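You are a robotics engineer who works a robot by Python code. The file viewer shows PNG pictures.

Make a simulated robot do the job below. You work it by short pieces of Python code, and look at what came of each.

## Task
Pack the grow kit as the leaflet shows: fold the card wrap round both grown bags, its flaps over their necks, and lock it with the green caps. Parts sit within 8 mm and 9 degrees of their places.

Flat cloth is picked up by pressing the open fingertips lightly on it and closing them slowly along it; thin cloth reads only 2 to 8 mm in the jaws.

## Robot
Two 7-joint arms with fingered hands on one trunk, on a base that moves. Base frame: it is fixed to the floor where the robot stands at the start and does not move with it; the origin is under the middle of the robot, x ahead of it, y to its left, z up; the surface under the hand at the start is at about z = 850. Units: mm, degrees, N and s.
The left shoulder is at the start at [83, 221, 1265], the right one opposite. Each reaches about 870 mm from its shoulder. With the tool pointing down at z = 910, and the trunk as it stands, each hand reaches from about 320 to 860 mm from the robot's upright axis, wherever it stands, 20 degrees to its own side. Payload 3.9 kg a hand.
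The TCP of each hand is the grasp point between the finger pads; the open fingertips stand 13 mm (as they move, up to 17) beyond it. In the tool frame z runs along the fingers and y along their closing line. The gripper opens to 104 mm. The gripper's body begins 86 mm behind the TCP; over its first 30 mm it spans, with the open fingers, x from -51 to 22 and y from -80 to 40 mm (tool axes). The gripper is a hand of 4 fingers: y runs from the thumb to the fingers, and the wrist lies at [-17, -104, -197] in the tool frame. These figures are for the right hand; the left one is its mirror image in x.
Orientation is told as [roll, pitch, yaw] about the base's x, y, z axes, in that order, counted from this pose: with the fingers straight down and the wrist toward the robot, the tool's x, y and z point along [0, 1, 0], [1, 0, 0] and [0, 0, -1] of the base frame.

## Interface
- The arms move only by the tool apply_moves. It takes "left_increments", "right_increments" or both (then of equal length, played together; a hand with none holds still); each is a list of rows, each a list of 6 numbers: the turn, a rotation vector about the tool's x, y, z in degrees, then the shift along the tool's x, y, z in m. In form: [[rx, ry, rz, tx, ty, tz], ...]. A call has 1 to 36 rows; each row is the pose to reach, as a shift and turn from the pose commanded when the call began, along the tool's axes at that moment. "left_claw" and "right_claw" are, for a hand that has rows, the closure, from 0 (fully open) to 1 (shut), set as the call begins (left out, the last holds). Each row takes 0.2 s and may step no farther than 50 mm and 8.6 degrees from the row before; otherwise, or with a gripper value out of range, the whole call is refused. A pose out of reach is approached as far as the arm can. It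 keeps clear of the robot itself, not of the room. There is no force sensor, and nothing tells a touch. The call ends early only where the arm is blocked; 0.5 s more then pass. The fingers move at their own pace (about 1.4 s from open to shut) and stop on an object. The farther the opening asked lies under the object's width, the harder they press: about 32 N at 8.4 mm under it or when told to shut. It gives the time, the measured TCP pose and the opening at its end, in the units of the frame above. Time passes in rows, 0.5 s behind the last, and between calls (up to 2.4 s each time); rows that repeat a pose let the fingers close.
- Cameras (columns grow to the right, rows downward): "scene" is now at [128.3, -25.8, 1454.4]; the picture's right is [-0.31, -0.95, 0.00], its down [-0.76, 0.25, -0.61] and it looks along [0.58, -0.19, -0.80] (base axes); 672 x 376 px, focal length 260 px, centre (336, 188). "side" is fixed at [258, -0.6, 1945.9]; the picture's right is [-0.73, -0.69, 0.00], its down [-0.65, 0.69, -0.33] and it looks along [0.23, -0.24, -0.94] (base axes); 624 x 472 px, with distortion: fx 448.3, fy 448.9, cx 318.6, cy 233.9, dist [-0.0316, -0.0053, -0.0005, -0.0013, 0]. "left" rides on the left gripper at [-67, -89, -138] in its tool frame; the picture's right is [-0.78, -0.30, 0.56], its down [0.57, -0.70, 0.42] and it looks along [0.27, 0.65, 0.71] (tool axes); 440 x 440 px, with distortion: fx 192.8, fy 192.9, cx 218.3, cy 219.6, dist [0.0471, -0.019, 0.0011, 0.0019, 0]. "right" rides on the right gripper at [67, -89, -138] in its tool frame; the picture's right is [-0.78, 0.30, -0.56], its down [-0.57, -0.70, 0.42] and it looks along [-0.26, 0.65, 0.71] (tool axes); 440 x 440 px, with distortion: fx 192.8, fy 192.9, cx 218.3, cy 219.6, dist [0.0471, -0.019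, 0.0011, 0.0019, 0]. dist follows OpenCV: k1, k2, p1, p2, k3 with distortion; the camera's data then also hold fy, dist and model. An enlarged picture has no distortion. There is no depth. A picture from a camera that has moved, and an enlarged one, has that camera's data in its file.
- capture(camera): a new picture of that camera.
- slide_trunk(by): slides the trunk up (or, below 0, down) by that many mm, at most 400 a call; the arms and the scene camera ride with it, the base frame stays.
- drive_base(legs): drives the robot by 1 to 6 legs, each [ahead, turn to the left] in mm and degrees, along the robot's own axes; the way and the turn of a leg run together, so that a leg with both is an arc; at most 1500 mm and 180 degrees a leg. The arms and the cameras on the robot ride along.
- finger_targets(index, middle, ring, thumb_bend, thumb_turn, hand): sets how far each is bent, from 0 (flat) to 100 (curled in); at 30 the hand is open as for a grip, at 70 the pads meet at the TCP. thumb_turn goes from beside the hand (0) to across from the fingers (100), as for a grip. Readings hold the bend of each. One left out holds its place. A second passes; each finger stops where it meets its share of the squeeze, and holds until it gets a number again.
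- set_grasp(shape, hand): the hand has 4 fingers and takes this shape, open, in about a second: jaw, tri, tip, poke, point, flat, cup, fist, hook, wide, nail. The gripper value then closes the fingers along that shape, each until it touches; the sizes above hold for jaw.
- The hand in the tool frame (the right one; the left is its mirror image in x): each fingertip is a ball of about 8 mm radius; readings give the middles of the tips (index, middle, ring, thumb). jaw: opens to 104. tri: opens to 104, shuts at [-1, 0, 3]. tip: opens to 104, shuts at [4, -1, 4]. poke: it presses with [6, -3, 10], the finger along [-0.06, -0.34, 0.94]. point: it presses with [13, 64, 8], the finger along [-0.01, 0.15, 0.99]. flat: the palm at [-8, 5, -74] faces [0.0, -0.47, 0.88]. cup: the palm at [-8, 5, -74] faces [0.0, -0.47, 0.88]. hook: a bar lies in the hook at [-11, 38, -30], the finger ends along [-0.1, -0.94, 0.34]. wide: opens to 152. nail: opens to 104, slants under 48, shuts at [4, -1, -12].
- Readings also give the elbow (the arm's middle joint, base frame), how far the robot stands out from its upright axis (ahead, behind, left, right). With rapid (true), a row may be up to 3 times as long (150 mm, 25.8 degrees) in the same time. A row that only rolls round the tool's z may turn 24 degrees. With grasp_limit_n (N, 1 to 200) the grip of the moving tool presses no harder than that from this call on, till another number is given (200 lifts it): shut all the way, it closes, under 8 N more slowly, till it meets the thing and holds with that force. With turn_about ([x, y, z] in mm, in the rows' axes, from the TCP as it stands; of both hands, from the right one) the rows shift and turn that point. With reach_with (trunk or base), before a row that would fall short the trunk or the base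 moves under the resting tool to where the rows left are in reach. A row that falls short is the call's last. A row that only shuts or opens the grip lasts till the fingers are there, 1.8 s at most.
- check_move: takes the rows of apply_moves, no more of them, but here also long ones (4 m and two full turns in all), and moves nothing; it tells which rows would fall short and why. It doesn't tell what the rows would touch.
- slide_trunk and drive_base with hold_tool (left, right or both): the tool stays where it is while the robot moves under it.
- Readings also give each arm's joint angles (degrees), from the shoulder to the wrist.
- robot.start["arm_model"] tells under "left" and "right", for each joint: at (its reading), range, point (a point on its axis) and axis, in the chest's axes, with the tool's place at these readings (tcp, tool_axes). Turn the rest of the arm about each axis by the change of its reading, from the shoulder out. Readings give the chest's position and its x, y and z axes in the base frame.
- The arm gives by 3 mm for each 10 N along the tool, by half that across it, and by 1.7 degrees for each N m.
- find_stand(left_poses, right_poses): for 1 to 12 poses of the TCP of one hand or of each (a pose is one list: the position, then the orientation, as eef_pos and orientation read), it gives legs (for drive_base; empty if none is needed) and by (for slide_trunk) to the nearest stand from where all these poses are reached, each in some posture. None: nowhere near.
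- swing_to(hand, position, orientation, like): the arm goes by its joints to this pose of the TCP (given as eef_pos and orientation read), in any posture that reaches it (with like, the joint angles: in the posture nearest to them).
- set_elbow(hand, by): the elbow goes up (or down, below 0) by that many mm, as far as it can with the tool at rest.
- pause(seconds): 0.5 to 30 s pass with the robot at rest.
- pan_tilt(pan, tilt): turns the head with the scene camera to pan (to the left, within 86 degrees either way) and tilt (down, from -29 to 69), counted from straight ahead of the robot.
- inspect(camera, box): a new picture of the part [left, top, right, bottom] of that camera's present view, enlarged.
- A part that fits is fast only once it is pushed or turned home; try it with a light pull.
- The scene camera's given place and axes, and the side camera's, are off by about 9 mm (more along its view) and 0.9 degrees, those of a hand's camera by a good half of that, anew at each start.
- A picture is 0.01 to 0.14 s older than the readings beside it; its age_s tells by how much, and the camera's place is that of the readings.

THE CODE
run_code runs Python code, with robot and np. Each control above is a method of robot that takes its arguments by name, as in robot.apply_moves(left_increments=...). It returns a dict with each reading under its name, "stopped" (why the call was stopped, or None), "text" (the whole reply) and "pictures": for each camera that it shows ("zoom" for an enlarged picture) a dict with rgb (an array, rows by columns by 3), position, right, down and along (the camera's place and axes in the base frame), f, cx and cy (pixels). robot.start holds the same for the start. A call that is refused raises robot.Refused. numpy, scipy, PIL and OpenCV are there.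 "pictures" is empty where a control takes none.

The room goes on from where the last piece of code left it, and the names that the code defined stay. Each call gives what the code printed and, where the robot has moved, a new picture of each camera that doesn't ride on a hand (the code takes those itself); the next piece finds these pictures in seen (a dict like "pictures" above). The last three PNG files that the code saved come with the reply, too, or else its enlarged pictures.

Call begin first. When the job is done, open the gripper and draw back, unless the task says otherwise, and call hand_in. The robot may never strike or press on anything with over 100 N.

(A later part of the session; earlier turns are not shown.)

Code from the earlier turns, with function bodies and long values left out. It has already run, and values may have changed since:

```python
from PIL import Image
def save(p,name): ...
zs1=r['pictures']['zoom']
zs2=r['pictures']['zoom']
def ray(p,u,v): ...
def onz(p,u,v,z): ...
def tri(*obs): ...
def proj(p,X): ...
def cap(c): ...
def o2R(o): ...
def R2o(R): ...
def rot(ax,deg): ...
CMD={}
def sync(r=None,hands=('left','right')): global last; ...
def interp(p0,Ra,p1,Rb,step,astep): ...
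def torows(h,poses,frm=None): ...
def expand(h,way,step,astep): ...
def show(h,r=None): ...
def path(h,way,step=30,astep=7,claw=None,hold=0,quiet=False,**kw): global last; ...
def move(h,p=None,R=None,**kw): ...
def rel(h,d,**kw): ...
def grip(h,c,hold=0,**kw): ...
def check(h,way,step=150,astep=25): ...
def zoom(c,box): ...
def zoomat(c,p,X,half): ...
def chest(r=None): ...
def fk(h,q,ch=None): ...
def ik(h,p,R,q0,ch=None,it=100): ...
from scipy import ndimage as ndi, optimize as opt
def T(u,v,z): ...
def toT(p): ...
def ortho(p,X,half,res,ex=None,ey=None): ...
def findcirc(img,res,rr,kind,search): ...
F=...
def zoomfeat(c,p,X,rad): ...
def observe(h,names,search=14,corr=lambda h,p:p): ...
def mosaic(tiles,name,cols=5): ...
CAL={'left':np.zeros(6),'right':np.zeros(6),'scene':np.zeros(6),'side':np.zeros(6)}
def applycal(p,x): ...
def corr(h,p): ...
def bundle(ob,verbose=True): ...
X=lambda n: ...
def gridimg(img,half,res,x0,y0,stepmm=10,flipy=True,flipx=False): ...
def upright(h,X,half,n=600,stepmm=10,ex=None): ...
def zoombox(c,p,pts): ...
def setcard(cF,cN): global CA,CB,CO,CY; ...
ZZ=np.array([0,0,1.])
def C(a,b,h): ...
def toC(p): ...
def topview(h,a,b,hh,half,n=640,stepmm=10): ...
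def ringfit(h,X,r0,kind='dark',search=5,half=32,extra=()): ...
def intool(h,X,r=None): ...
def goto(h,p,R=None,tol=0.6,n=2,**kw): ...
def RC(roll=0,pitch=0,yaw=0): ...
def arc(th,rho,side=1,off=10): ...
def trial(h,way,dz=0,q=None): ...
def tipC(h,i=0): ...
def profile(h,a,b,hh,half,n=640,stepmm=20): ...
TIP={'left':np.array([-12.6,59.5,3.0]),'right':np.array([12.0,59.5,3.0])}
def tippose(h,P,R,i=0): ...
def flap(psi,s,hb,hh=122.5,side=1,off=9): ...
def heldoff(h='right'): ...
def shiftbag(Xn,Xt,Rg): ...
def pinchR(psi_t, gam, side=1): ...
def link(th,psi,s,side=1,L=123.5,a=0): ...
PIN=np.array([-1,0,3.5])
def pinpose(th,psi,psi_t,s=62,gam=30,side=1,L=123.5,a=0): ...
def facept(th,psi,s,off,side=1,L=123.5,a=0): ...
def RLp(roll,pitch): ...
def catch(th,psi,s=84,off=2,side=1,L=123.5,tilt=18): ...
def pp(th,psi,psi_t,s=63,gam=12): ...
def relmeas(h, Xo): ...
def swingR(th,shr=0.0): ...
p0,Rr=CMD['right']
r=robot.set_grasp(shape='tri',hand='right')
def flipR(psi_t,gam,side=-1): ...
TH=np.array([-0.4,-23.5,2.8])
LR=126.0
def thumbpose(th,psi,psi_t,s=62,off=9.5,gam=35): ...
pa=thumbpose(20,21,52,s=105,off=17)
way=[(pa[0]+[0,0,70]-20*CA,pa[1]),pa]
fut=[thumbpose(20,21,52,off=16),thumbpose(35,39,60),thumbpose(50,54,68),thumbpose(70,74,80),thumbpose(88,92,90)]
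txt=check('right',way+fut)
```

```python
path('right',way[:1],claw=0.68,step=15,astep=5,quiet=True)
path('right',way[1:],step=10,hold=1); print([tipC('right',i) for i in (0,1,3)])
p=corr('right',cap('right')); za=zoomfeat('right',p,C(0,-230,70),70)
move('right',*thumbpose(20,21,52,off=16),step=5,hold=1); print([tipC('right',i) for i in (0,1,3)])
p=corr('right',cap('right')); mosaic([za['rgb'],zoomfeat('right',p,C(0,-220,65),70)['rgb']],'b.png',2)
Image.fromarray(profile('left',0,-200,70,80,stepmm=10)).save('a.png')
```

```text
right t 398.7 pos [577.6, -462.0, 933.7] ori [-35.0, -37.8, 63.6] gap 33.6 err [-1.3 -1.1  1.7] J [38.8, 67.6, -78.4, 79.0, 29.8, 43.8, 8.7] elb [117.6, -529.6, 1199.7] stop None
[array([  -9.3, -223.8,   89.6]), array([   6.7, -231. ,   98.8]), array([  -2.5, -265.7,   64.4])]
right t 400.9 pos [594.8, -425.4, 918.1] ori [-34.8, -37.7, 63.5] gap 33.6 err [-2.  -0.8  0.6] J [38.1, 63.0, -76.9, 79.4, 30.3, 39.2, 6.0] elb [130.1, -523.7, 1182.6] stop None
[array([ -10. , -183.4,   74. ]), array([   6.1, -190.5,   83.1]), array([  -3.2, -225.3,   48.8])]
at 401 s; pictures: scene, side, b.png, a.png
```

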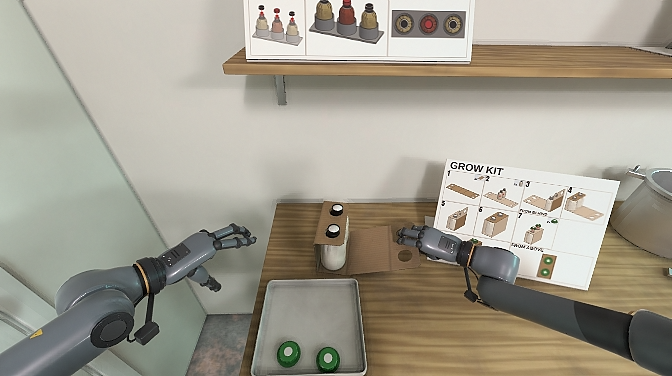

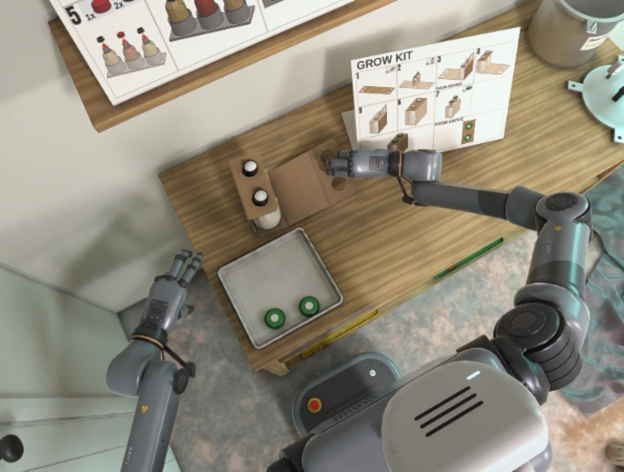

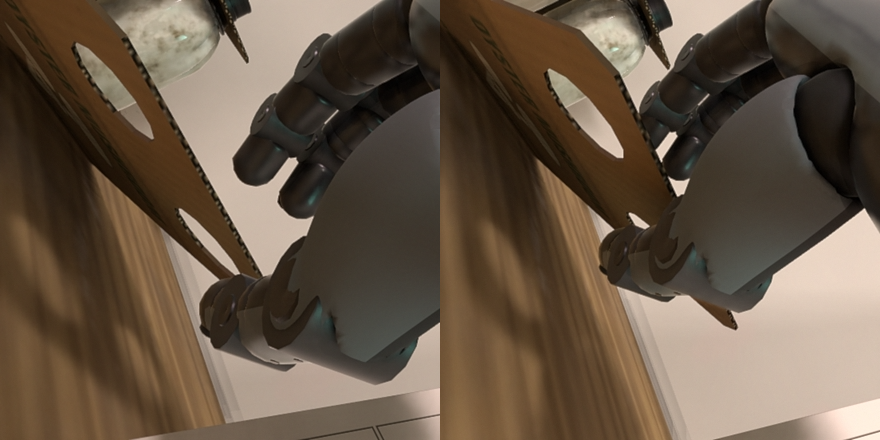

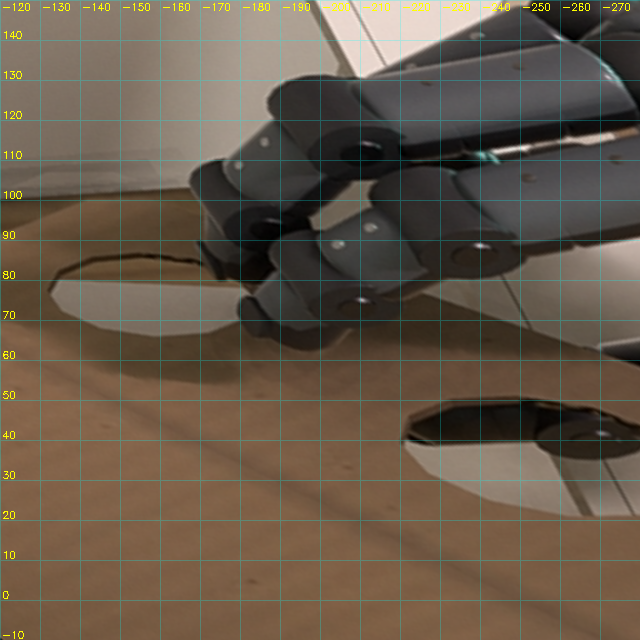

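```python
path('right',[thumbpose(th,th+min(4,1+(th-20)*0.3),52+(th-20)*0.56) for th in (22,30,38,46,54,62,70,78)],step=5,astep=3,hold=2); print([tipC('right',i) for i in (0,1,3)])
ims=[profile('left',-83,-20,100,120,stepmm=10)]
path('right',[thumbpose(th,th+4,52+(th-20)*0.56) for th in (84,90.5)],step=3,astep=3,hold=3); print([tipC('right',i) for i in (0,1,3)])
ims.append(profile('left',-83,-20,100,120,stepmm=10)); mosaic(ims,'a.png',2)
Image.fromarray(profile('right',-83,-20,100,120,stepmm=10)).save('b.png')
```

```text
right t 411.1 pos [659.2, -296.8, 1039.2] ori [-35.3, -5.5, 63.7] gap 33.8 err [-1.  -1.2  0.5] J [87.4, 62.6, -108.2, 104.1, 28.1, -6.9, 24.0] elb [229.3, -504.2, 1340.0] stop None
[array([ -8.9, -39. , 181. ]), array([  7.1, -40.2, 192.7]), array([ -2.5, -89.6, 182.3])]
right t 414.7 pos [676.6, -260.7, 1041.9] ori [-35.2, 1.4, 63.8] gap 33.7 err [-1.7 -2.   0.9] J [99.2, 52.3, -117.2, 101.5, 37.2, -11.7, 24.2] elb [273.3, -458.5, 1376.1] stop None
[array([ -9.3,   0.1, 180.8]), array([  6.7,   0.4, 192.5]), array([ -2.8, -49.9, 188.1])]
at 415 s; pictures: scene, side, a.png, b.png
```

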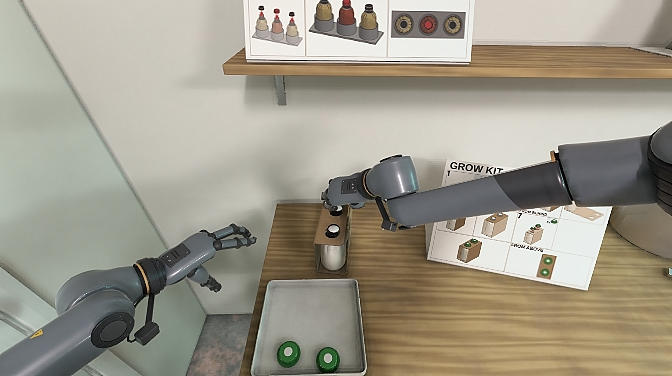

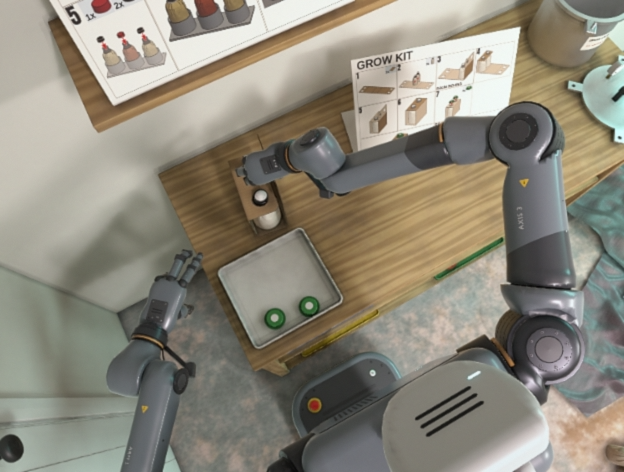

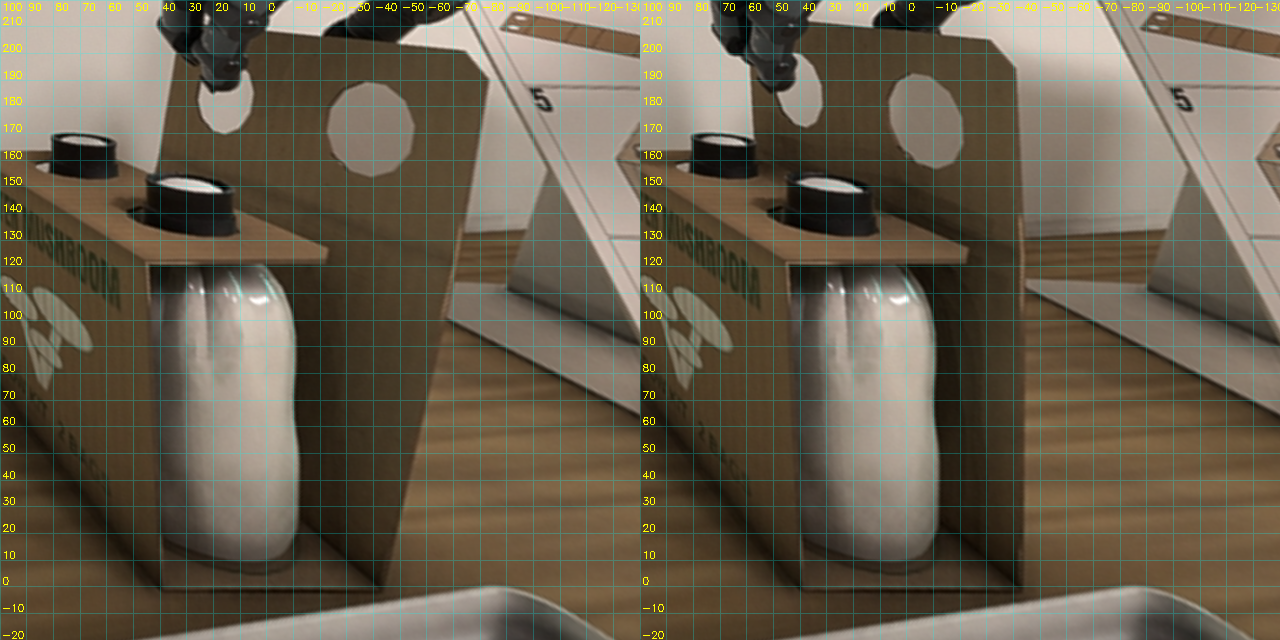

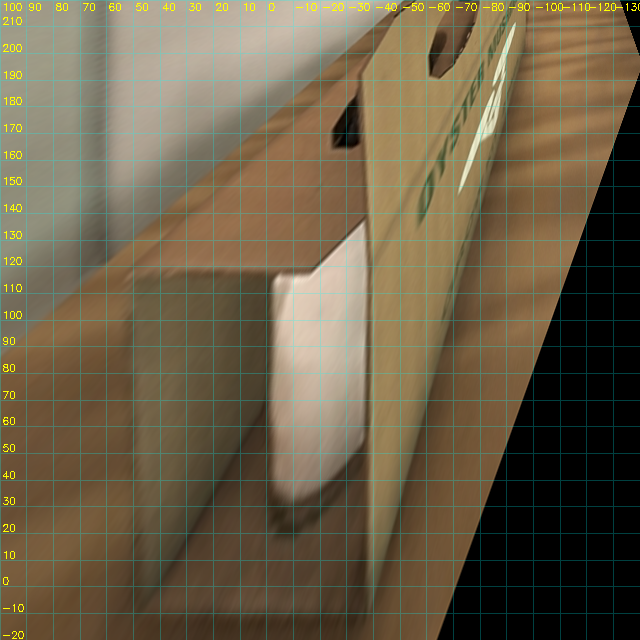

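```python
path('right',[thumbpose(th,th+4,52+(th-20)*0.56) for th in (82,74,66)],step=5,astep=3,hold=1,quiet=True)
grip('right',1.0,grasp_limit_n=9,hold=1); print([tipC('right',i) for i in (0,1,3)])
def fp(th,psi,psi_t,s=63,gam=35):
    R=flipR(psi_t,gam); return (link(th,psi,s,-1,LR,a=-1.5)-R@PIN,R)
print('now',toC(CMD['right'][0]+CMD['right'][1]@PIN),'model',toC(link(70.5,74.5,63,-1,LR)))
way=[fp(68,90,88),fp(67,105,97),fp(66,120,105),fp(65,132,110)]
txt=check('right',way); print(txt[:200])
ims=[profile('left',-83,-30,100,120,stepmm=10)]
if 'every row' in txt:
    path('right',way,step=3,astep=2.5,hold=3); print([tipC('right',i) for i in (0,1,3)])
ims.append(profile('left',-83,-30,100,120,stepmm=10)); mosaic(ims,'a.png',2)
p=corr('right',cap('right')); save(zoomfeat('right',p,C(0,-60,160),75),'b.png')
```

```text
right t 421.6 pos [644.0, -329.0, 1029.5] ori [-35.1, -11.8, 63.8] gap 0.1 err [0.5 0.5 1.3] J [74.8, 68.9, -98.6, 104.0, 24.2, -0.1, 21.5] elb [189.9, -527.6, 1304.7] stop None
[array([ -6.9, -93.1, 171.8]), array([  8.4, -95.9, 181.6]), array([  -1.8, -108.4,  173.1])]
now [ -0.6 -99.4 173.9] model [  0.  -99.9 178.5]
every row is in reach
right fingertips at the last pose, as now bent (base frame): [[662.0, -283.0, 1006.0], [676.0, -287.0, 1016.0], [662.0, -267.0, 1080.0], [661.0, -296.0, 1016.0]]
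right t 426.7 pos [663.0, -286.7, 1017.2] ori [-35.2, 20.5, 63.4] gap 0.1 err [-1.1 -1.1  3. ] J [113.8, 39.9, -132.6, 100.9, 60.5, -17.6, 10.5] elb [303.9, -396.8, 1425.5] stop None
[array([ -9.9, -51.4, 157.7]), array([  6.9, -47.9, 165.7]), array([ -3.5, -62.9, 166.4])]
at 427 s; pictures: scene, side, a.png, b.png
```

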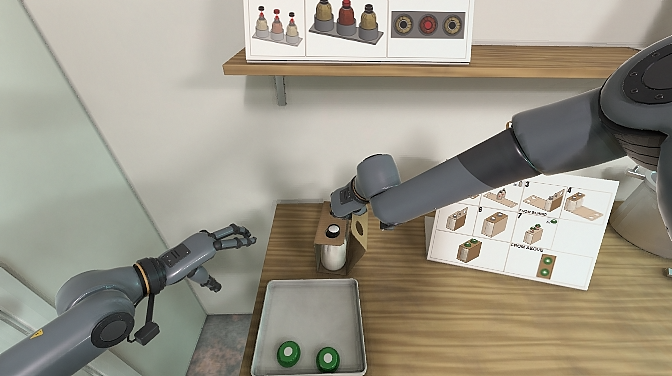

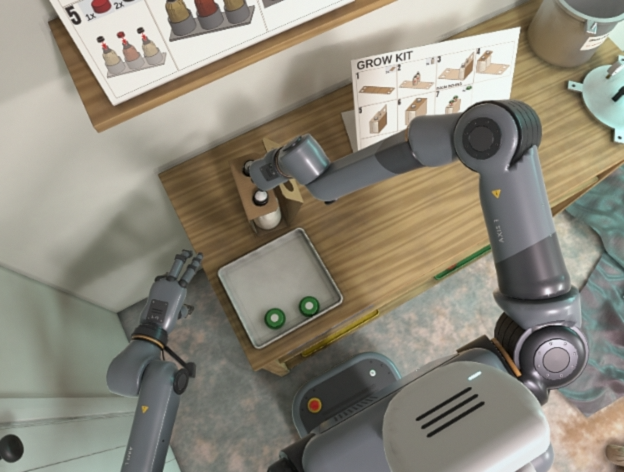

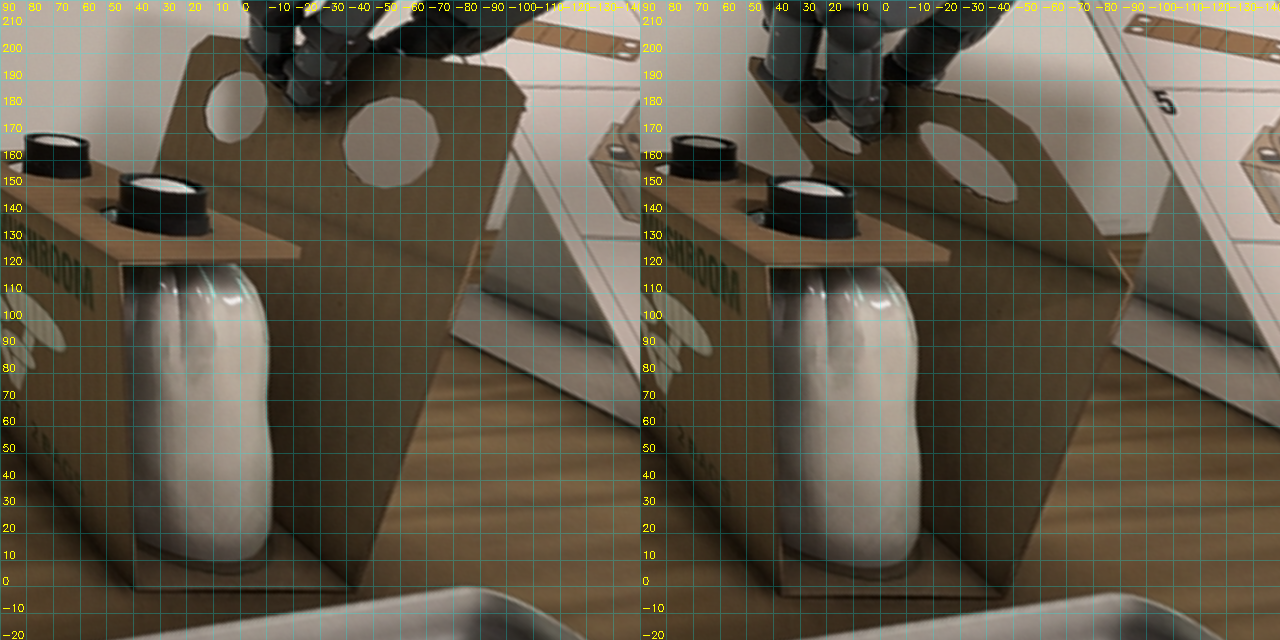

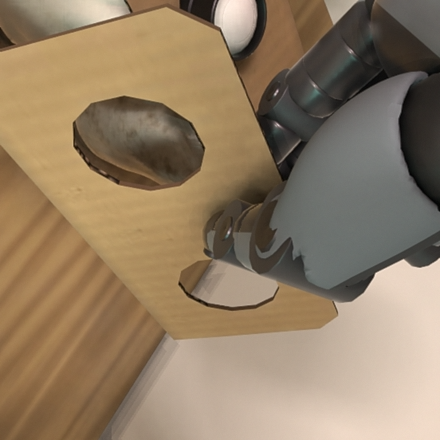

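```python
path('right',[fp(65,120,103),fp(64,104,95)],step=3,astep=2.5,hold=1,quiet=True)
grip('right',0.7,hold=1,quiet=True)
rel('right',[0,0,50],step=8,quiet=True)
r=robot.finger_targets(index=30,middle=30,ring=96,thumb_bend=30,thumb_turn=98,hand='right'); last=r
move('right',C(-70,-120,260),RC(35,0,10),step=15,astep=6,hold=2)
r=robot.set_elbow(hand='right',by=-150); last=r; show('right'); print(last['right_fingertips'],last['right_bend'])
Image.fromarray(profile('left',-83,-40,110,120,stepmm=10)).save('a.png')
Image.fromarray(profile('scene',-83,-40,140,150,stepmm=10)).save('b.png')
```

```text
right t 438.6 pos [574.1, -319.0, 1111.7] ori [34.8, 0.0, -16.3] gap 85.7 err [-0.8 -0.7 -0.3] J [89.2, 84.9, -101.3, 125.1, 59.2, -21.2, 90.7] elb [128.7, -534.6, 1371.3] stop None
right t 440.6 pos [574.3, -318.5, 1112.0] ori [34.8, 0.0, -16.3] gap 85.7 err [-0.6 -0.2 -0. ] J [38.0, 70.9, -39.7, 123.9, 62.4, -47.6, 70.5] elb [114.4, -540.0, 1225.4] stop None
[[10.2, 40.3, 4.0], [-10.7, 59.9, 2.9], [-29.2, -12.5, -55.0], [3.5, -59.9, 0.4]] [45.0, 30.0, 96.0, 36.0, 96.0]
at 441 s; pictures: scene, side, a.png, b.png
```

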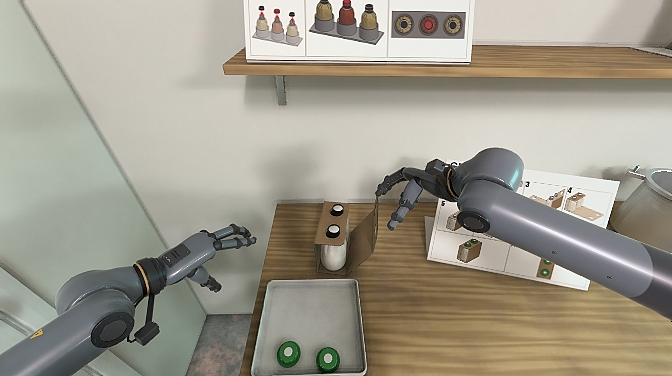

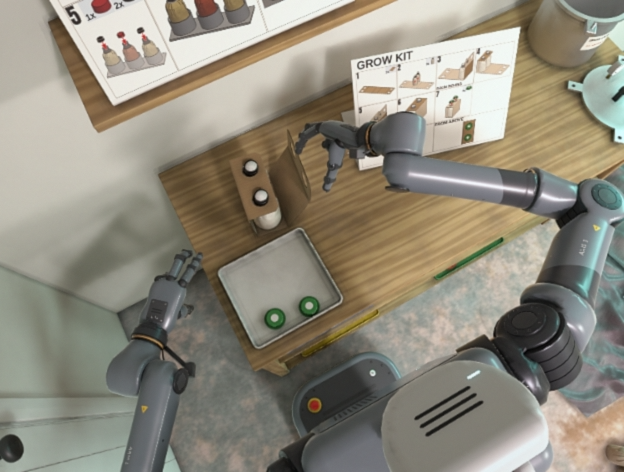

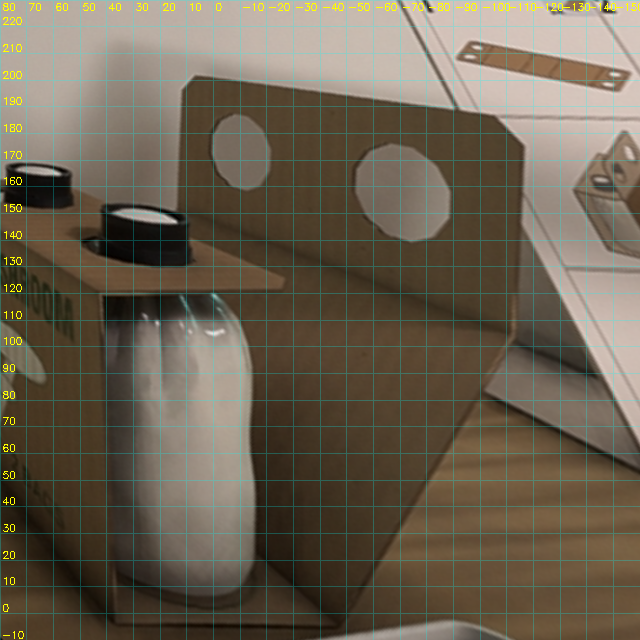

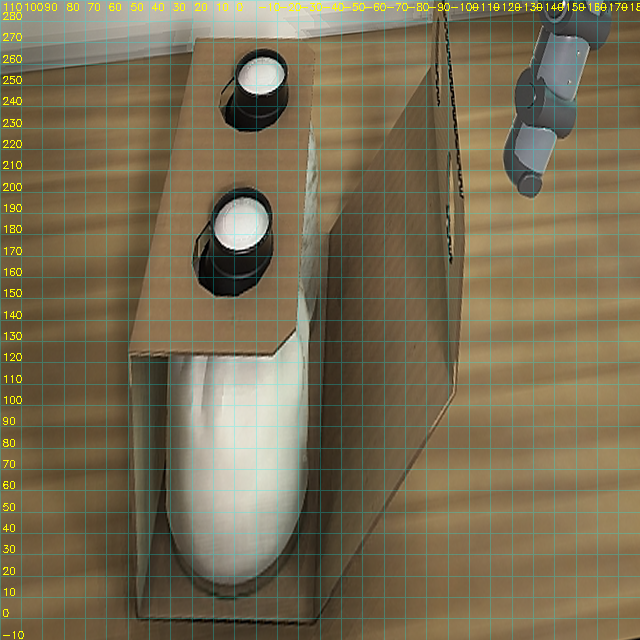

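```python
def fitpic(z,n,search=14):
    f=F[n]; half=f['r'][1]+search+3; res=half/110
    img,back=ortho(z,f['X'],half,res); (cx,cy,r_),s=findcirc(img,res,f['r'],f['k'],search); return proj(z,back(cx,cy))[0],s
ob=[(zs1,n,*fitpic(zs1,n)) for n in ['cF','cN','hLF','hLN','hRF','hRN']]+[(zs2,n,*fitpic(zs2,n)) for n in ['kL','kR']]
pts3=[(z,F[n]['X'],uv) for z,n,uv,s in ob]+[(zs2,np.r_[542.5,-72.7,990],np.array([175,190.])),(zs2,np.r_[500.2,-179.3,990],np.array([349,113.]))]
def rs(x): return np.r_[np.concatenate([(proj(applycal(z,x),Xp)[0]-uv)/z['f']*1200/0.5 for z,Xp,uv in pts3]),x/[8,8,12,.9,.9,.9]]
s=opt.least_squares(rs,np.zeros(6),loss='soft_l1'); CAL['side']=s.x; print(s.x,(s.fun[:20]*.5))
r=robot.finger_targets(index=30,middle=30,hand='right'); last=r; print(last['right_fingertips'],last['right_bend'])
Image.fromarray(topview('side',-30,0,0,90,800)).save('a.png')
Image.fromarray(topview('side',0,0,122,100,800)).save('b.png')
for a in (-41,41): ringfit('side',C(a,0,140),15.6)
```

```text
[-3.8  2.8  6.1  0.2  0.2  0.2] [ 0.  -0.2  0.1 -0.2  0.  -0.1 -0.1  0.2  0.1  0.2 -0.1  0.2  0.2 -0.1  0.1 -0.1  0.   0.3 -0.4 -0.1]
[[11.2, 50.2, 5.0], [-10.7, 59.9, 2.9], [-29.2, -12.5, -55.0], [3.5, -59.9, 0.4]] [37.0, 30.0, 96.0, 36.0, 96.0]
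ring [ 651.8 -222.5  992. ] C [-43.2  -0.1 140. ] r 15.7 s 3.6
ring [ 724.3 -259.5  992. ] C [ 38.2  -1.4 140. ] r 15.7 s 2.8
at 442 s; pictures: scene, side, a.png, b.png
```

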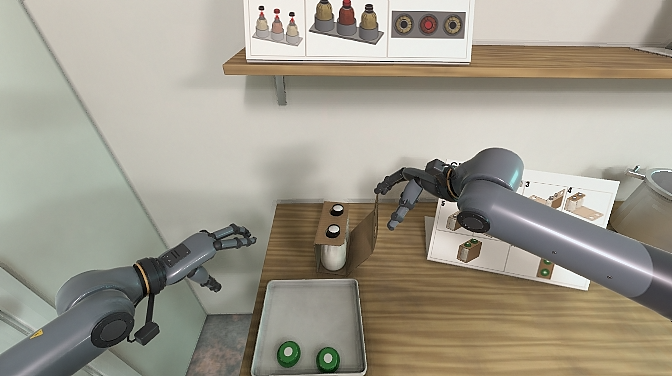

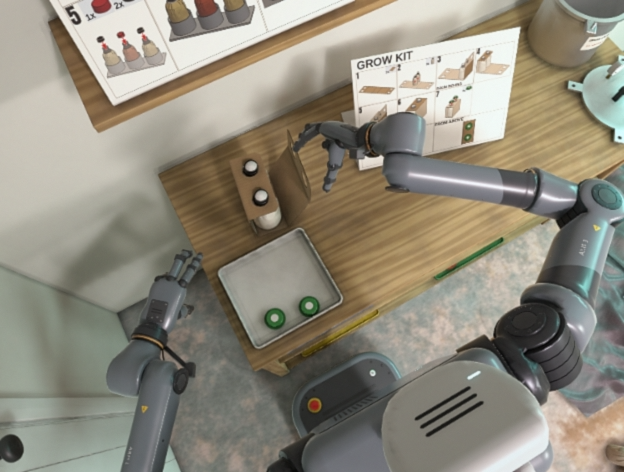

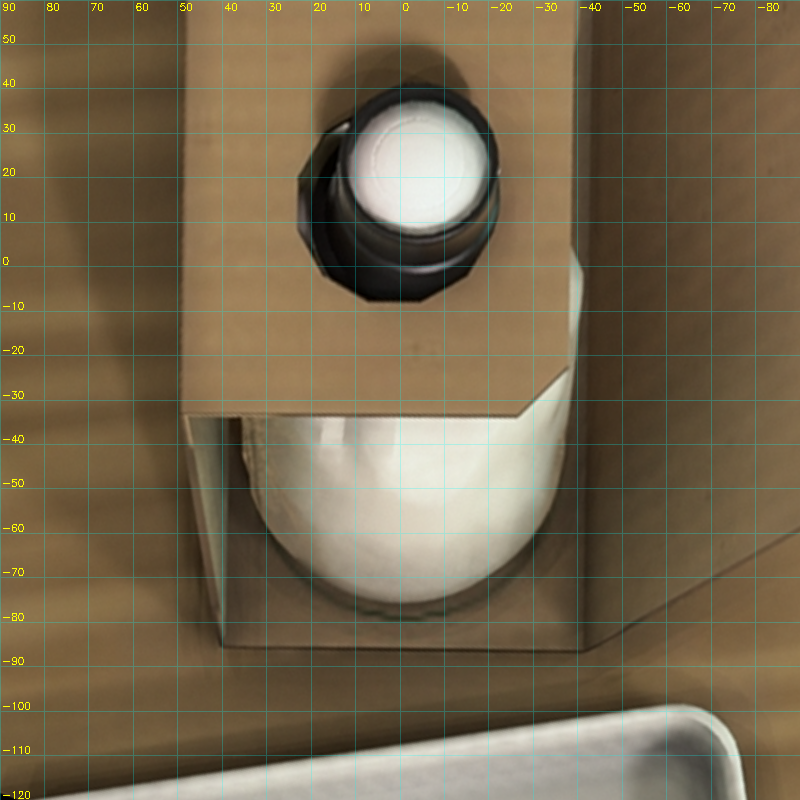

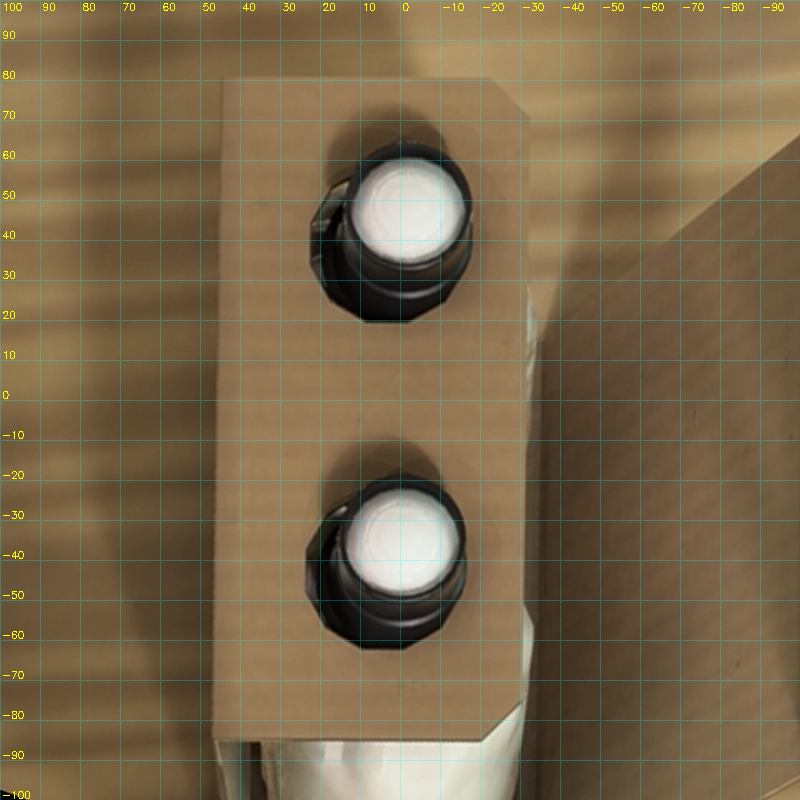

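```python
newO=C(-2.7,-1.7,0); newA=rot(ZZ,-0.7)@CA
setcard(newO+40.8*newA,newO-40.8*newA); print(CO,CY)
path('right',[(None,None)],hold=2,grasp_limit_n=200,quiet=True)
for k in range(2):
    r=robot.finger_targets(index=30,middle=30,ring=96,thumb_bend=30,thumb_turn=98,hand='right'); last=r; print(last['right_fingertips'],last['right_bend'])
Image.fromarray(profile('side',-83,-50,100,130,stepmm=10)).save('a.png')
Image.fromarray(profile('left',-83,-40,110,120,stepmm=10)).save('b.png')
```

```text
[ 687.5 -241.8  852. ] -26.870821809737844
[[12.0, 59.2, 3.3], [-10.7, 59.9, 2.9], [-29.2, -12.5, -55.0], [3.5, -59.9, 0.4]] [30.0, 30.0, 96.0, 36.0, 96.0]
[[12.0, 59.2, 3.3], [-10.7, 59.9, 2.9], [-29.2, -12.5, -55.0], [3.5, -59.9, 0.4]] [30.0, 30.0, 96.0, 36.0, 96.0]
at 444 s; pictures: scene, side, a.png, b.png
```

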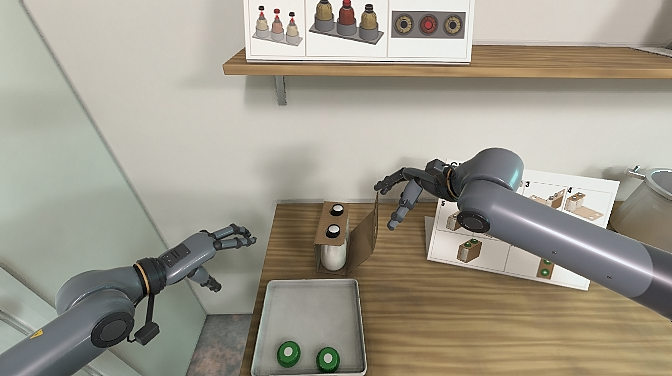

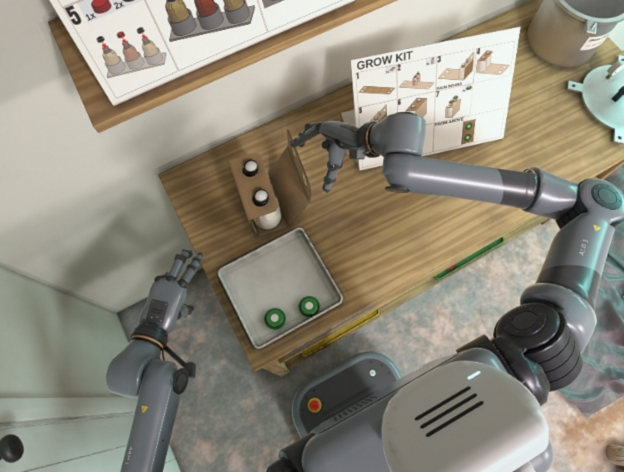

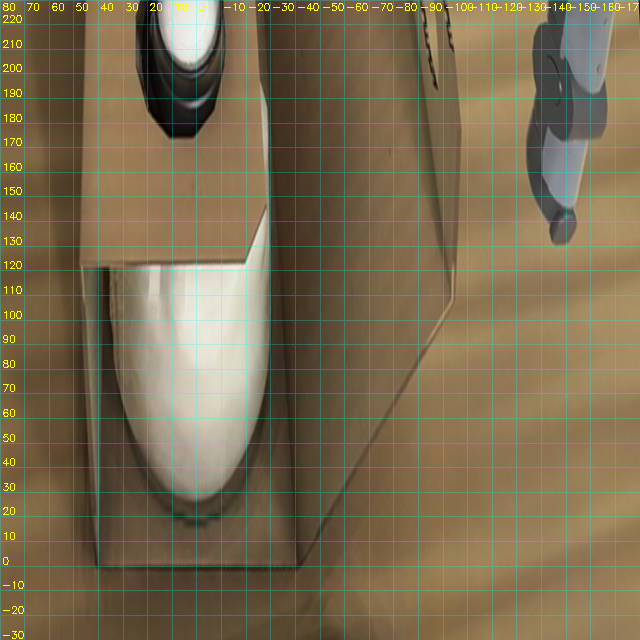

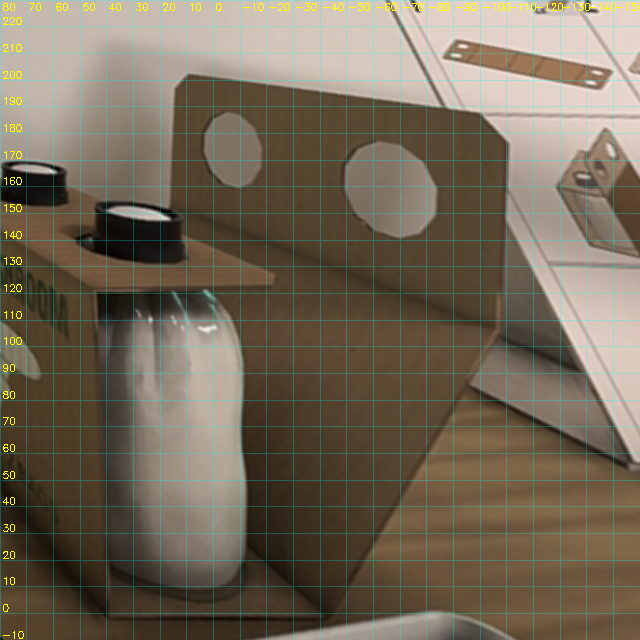

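```python
TIP['right']=np.array([12.0,59.2,3.3]); LR=125.5
def cR(th,psi,s=87,off=1): return catch(th,psi,s=s,off=off,side=-1,L=LR)
way=[cR(60,87,s=100,off=35),cR(60,87,s=94,off=12),cR(60,87,s=94,off=1),cR(60,87,s=87.5,off=0)]
fut=[cR(58,100),cR(56,115),cR(54,130),cR(50,143),cR(46,153),cR(42.5,163)]
txt=check('right',way+fut); print(txt[:200])
path('right',way[:2],step=10,astep=4,quiet=True); path('right',way[2:],step=3,hold=2); print([tipC('right',i) for i in (0,1,3)])
ims=[profile('left',0,-90,170,70,n=560,stepmm=10)]
path('right',fut[:2],step=3,astep=2.5,hold=2); print([tipC('right',i) for i in (0,1,3)])
ims+=[profile('left',0,-80,160,70,n=560,stepmm=10),profile('left',-83,-50,100,110,n=560,stepmm=10)]; mosaic(ims,'a.png',3)
p=corr('right',cap('right')); save(zoomfeat('right',p,C(0,-70,165),70),'b.png')
```

```text
every row is in reach
right fingertips at the last pose, as now bent (base frame): [[664.0, -288.0, 963.0], [654.0, -309.0, 963.0], [582.0, -290.0, 1022.0], [554.0, -242.0, 965.0]]
right t 449.5 pos [582.2, -317.7, 1037.4] ori [74.7, -0.2, -27.0] gap 104.5 err [-0.6 -0.4  1. ] J [11.7, 56.0, -33.3, 114.1, 65.8, -10.0, 66.6] elb [56.4, -494.4, 1117.7] stop None
[array([  -0.4, -109.1,  196.3]), array([   0.4, -115.5,  174.5]), array([-119.5, -113.9,  188.4])]
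right t 452.8 pos [594.8, -293.1, 1028.9] ori [47.0, -0.2, -26.9] gap 106.7 err [-1.  -1.4  1.1] J [18.0, 47.2, -33.4, 117.7, 35.2, -44.0, 77.9] elb [98.9, -476.8, 1097.2] stop None
[array([  1.4, -78.1, 185.5]), array([ -0.4, -92.7, 166. ]), array([-119.4,  -85. ,  178.9])]
at 453 s; pictures: scene, side, a.png, b.png
```

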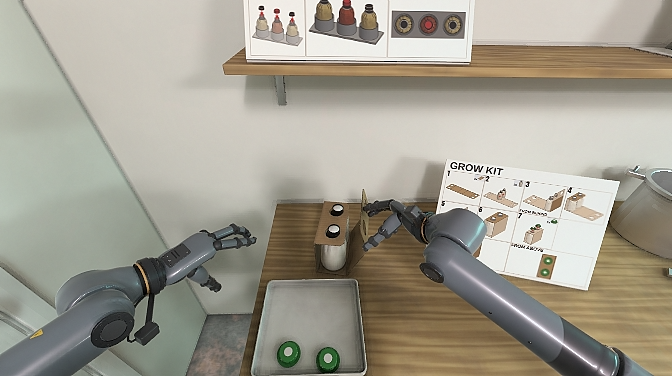

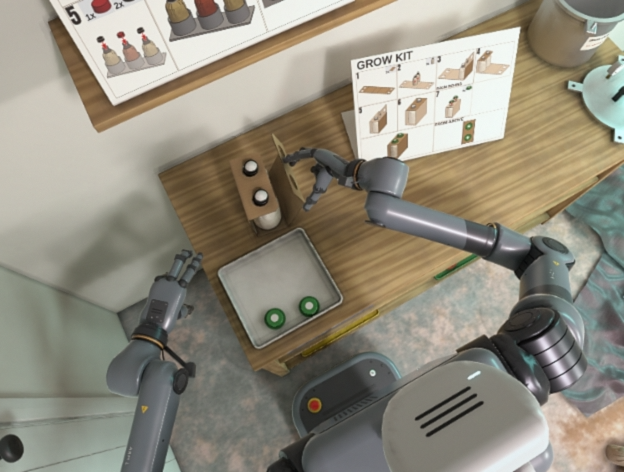

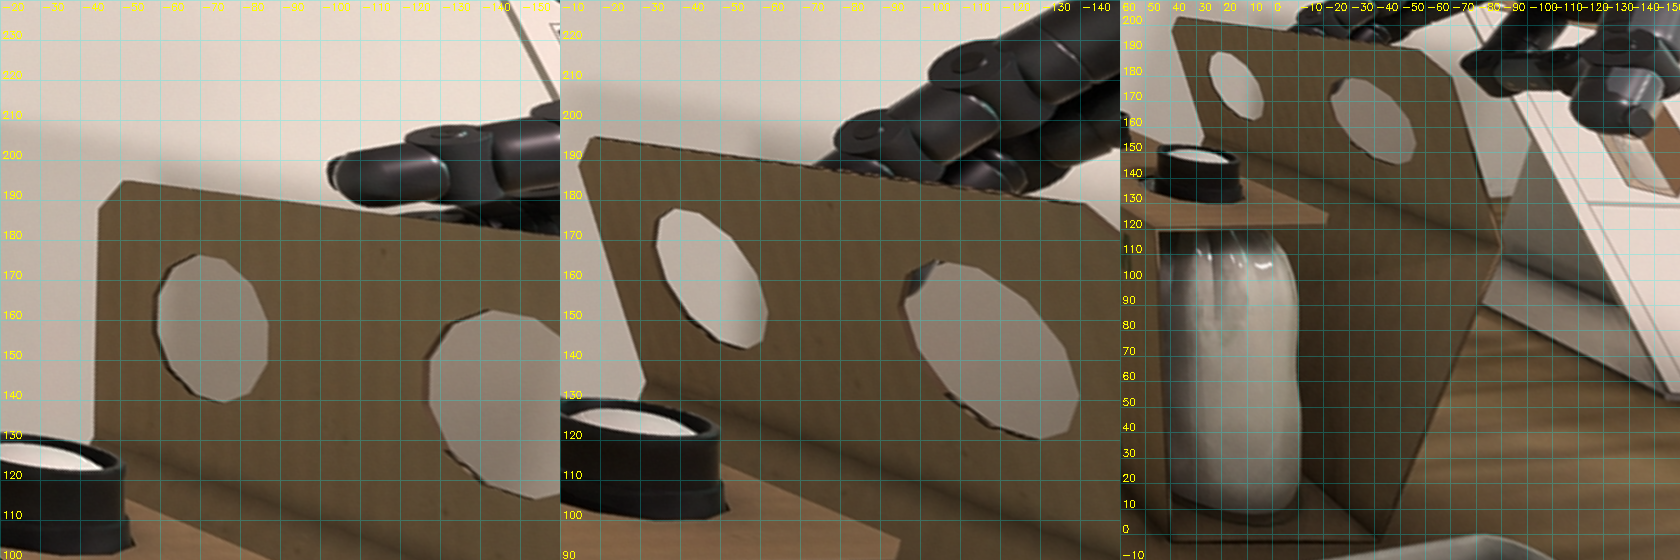

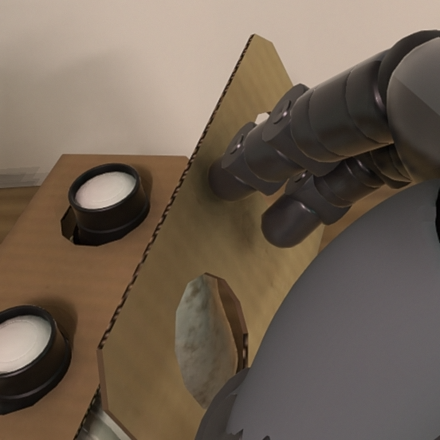

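```python
path('right',[cR(58,100,off=8),cR(60,87,s=100,off=35)],step=5,astep=3,hold=2)
Image.fromarray(profile('side',-83,-70,110,100,stepmm=10)).save('a.png')
Image.fromarray(profile('left',-83,-70,110,100,stepmm=10)).save('b.png')
```

```text
right t 456.7 pos [566.6, -349.9, 1047.5] ori [74.6, 0.0, -27.1] gap 103.2 err [-0.2 -0.9  0.5] J [11.1, 64.2, -30.3, 115.9, 87.2, -8.9, 52.1] elb [41.4, -515.6, 1155.3] stop None
at 457 s; pictures: scene, side, a.png, b.png
```

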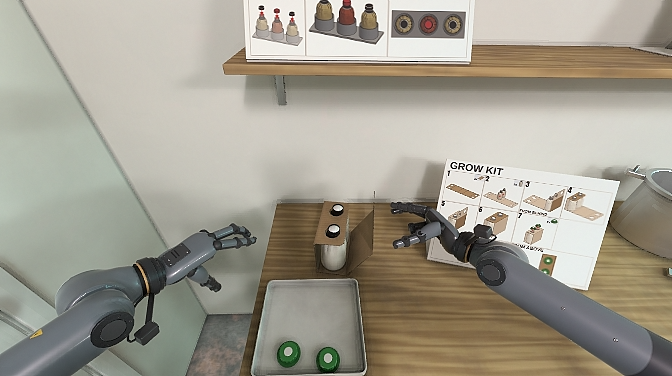

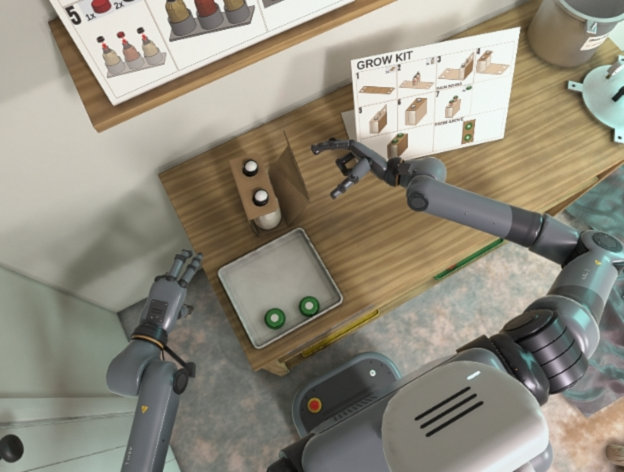

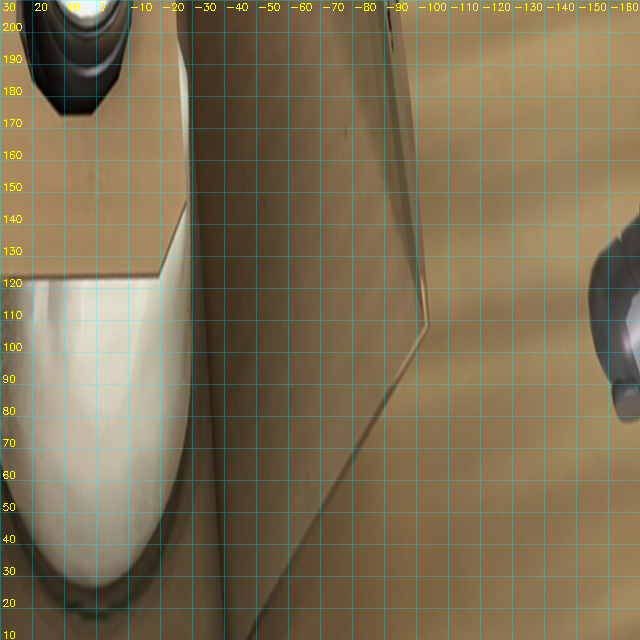

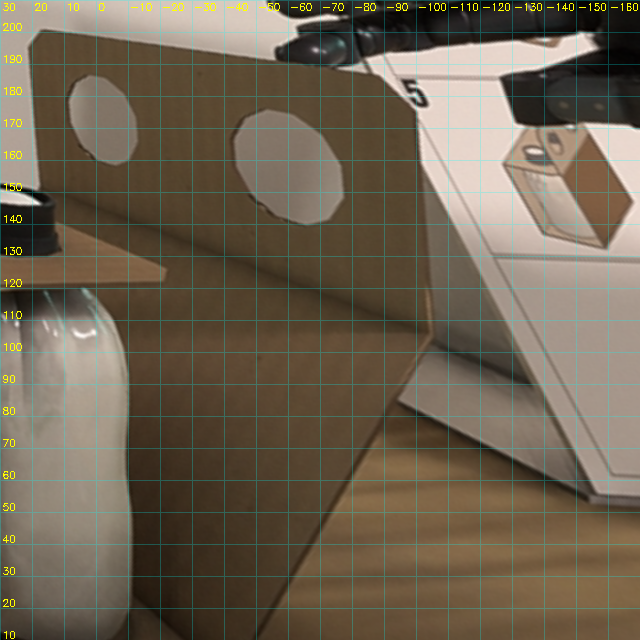

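```python
def cR(th,psi,s=86.3,off=-4,tilt=34): return catch(th,psi,s=s,off=off,side=-1,L=LR,tilt=tilt)
path('right',[cR(60,94,s=97,off=20),cR(60,94,s=95,off=-4)],step=6,astep=4,quiet=True)
path('right',[cR(60,94,s=86)],step=2,hold=2); print([tipC('right',i) for i in (0,1,3)])
ims=[profile('left',0,-85,170,70,n=560,stepmm=10)]
path('right',[cR(58,103),cR(56.5,113)],step=2.5,astep=2.5,hold=2); print([tipC('right',i) for i in (0,1,3)])
ims+=[profile('left',0,-80,160,70,n=560,stepmm=10),profile('left',-83,-50,100,110,n=560,stepmm=10)]; mosaic(ims,'a.png',3)
p=corr('right',cap('right')); save(zoomfeat('right',p,C(0,-70,165),70),'b.png')
```

```text
right t 460.7 pos [587.0, -308.1, 1039.9] ori [51.8, -0.4, -27.0] gap 103.2 err [-0.8 -0.5  2.1] J [16.4, 53.5, -33.1, 118.8, 40.0, -36.0, 80.2] elb [80.3, -493.8, 1117.6] stop None
[array([ -2.6, -95.3, 195.8]), array([   0.2, -108.4,  177.2]), array([-119.5, -102. ,  189.9])]
right t 463.4 pos [596.8, -291.2, 1030.6] ori [32.7, -0.2, -27.2] gap 103.4 err [ 0.4 -0.6  0.8] J [28.0, 50.5, -41.2, 118.8, 31.5, -57.2, 81.9] elb [130.6, -490.0, 1127.5] stop None
[array([ -0.5, -74.1, 182.8]), array([  4.4, -94.4, 173.1]), array([-118.4,  -81.6,  179.9])]
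at 463 s; pictures: scene, side, a.png, b.png
```

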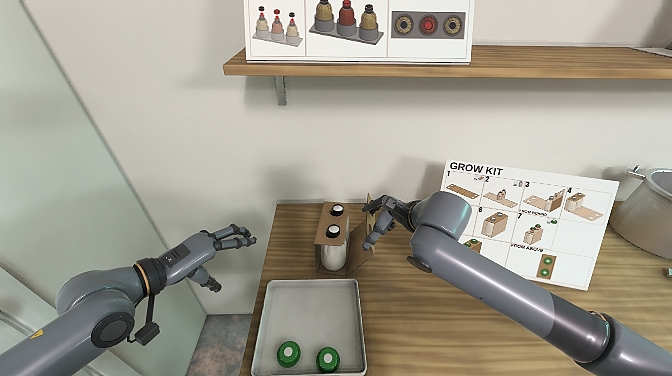

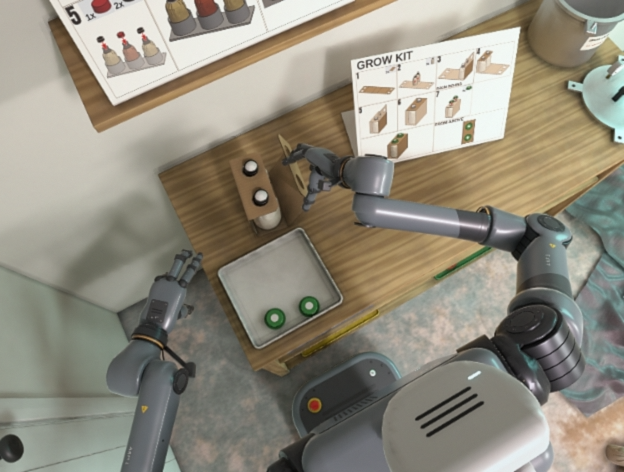

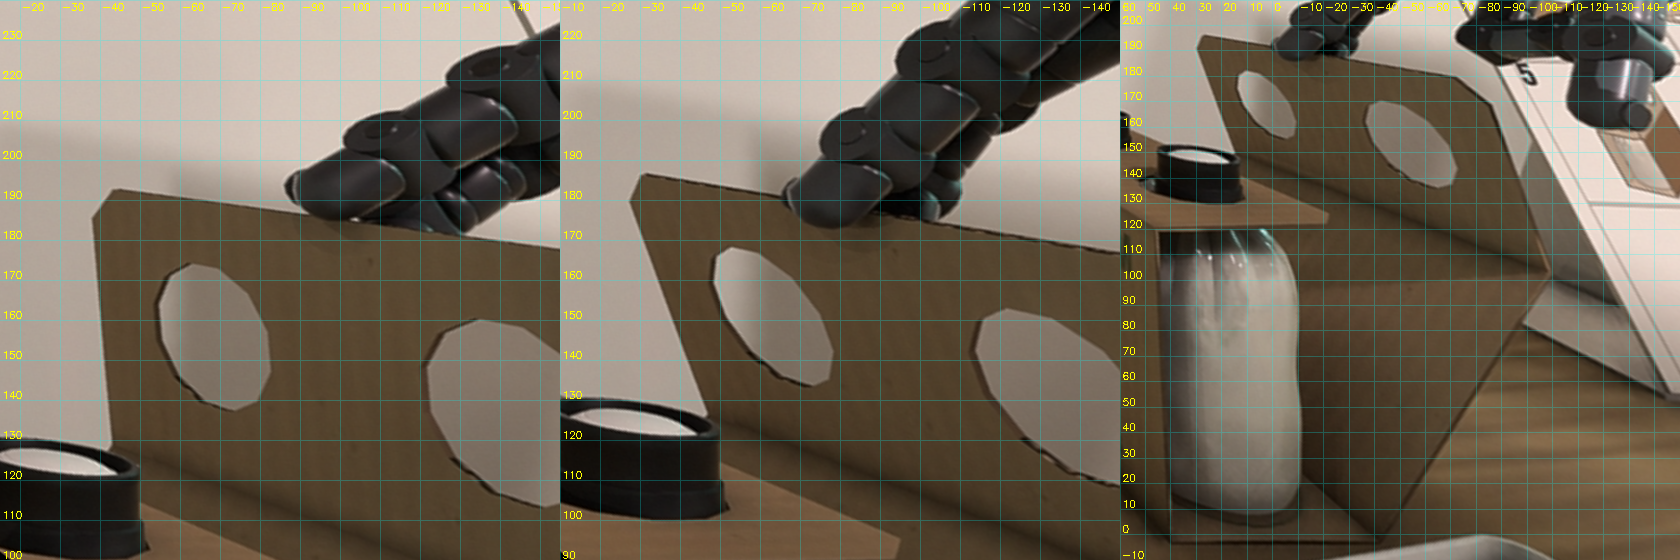

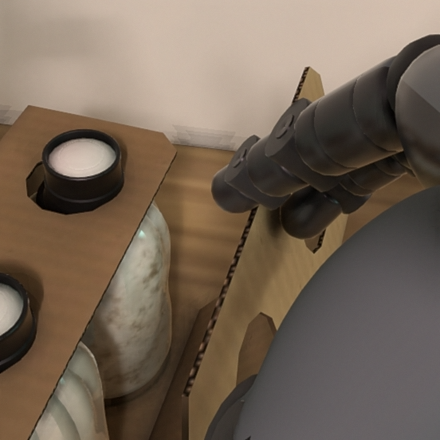

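```python
path('right',[cR(54,128),cR(50,142,tilt=30,off=-3),cR(46,152,tilt=26,off=-2.5)],step=2.5,astep=2.5,hold=2); print([tipC('right',i) for i in (0,1,3)])
ims=[profile('left',-83,-50,90,110,n=560,stepmm=10)]
path('right',[cR(42.5,162,tilt=22,off=-2)],step=2.5,astep=2.5,hold=12); print([tipC('right',i) for i in (0,1,3)])
ims+=[profile('left',-83,-50,90,110,n=560,stepmm=10),profile('side',-83,-50,90,110,n=560,stepmm=10)]; mosaic(ims,'a.png',3)
p=corr('right',cap('right')); save(zoomfeat('right',p,C(0,-55,115),70),'b.png')
```

```text
right t 469.3 pos [606.0, -272.2, 983.9] ori [1.8, -0.4, -27.1] gap 103.4 err [-0.2 -1.1  1.4] J [45.6, 39.6, -59.8, 107.9, 22.7, -83.1, 79.2] elb [227.5, -456.5, 1141.4] stop None
[array([ -2.1, -51.9, 129.4]), array([ -5.3, -74.6, 122.7]), array([-118.8,  -60.2,  131.2])]
right t 473.4 pos [605.2, -271.2, 965.0] ori [-4.3, -0.1, -27.3] gap 103.4 err [-1.2 -0.4  0.3] J [47.7, 36.4, -63.4, 103.6, 21.2, -86.4, 78.0] elb [242.0, -444.4, 1141.2] stop None
[array([ -3.3, -51.9, 109. ]), array([ -6.5, -75.2, 104.7]), array([-119.9,  -59.5,  112.2])]
at 473 s; pictures: scene, side, a.png, b.png
```

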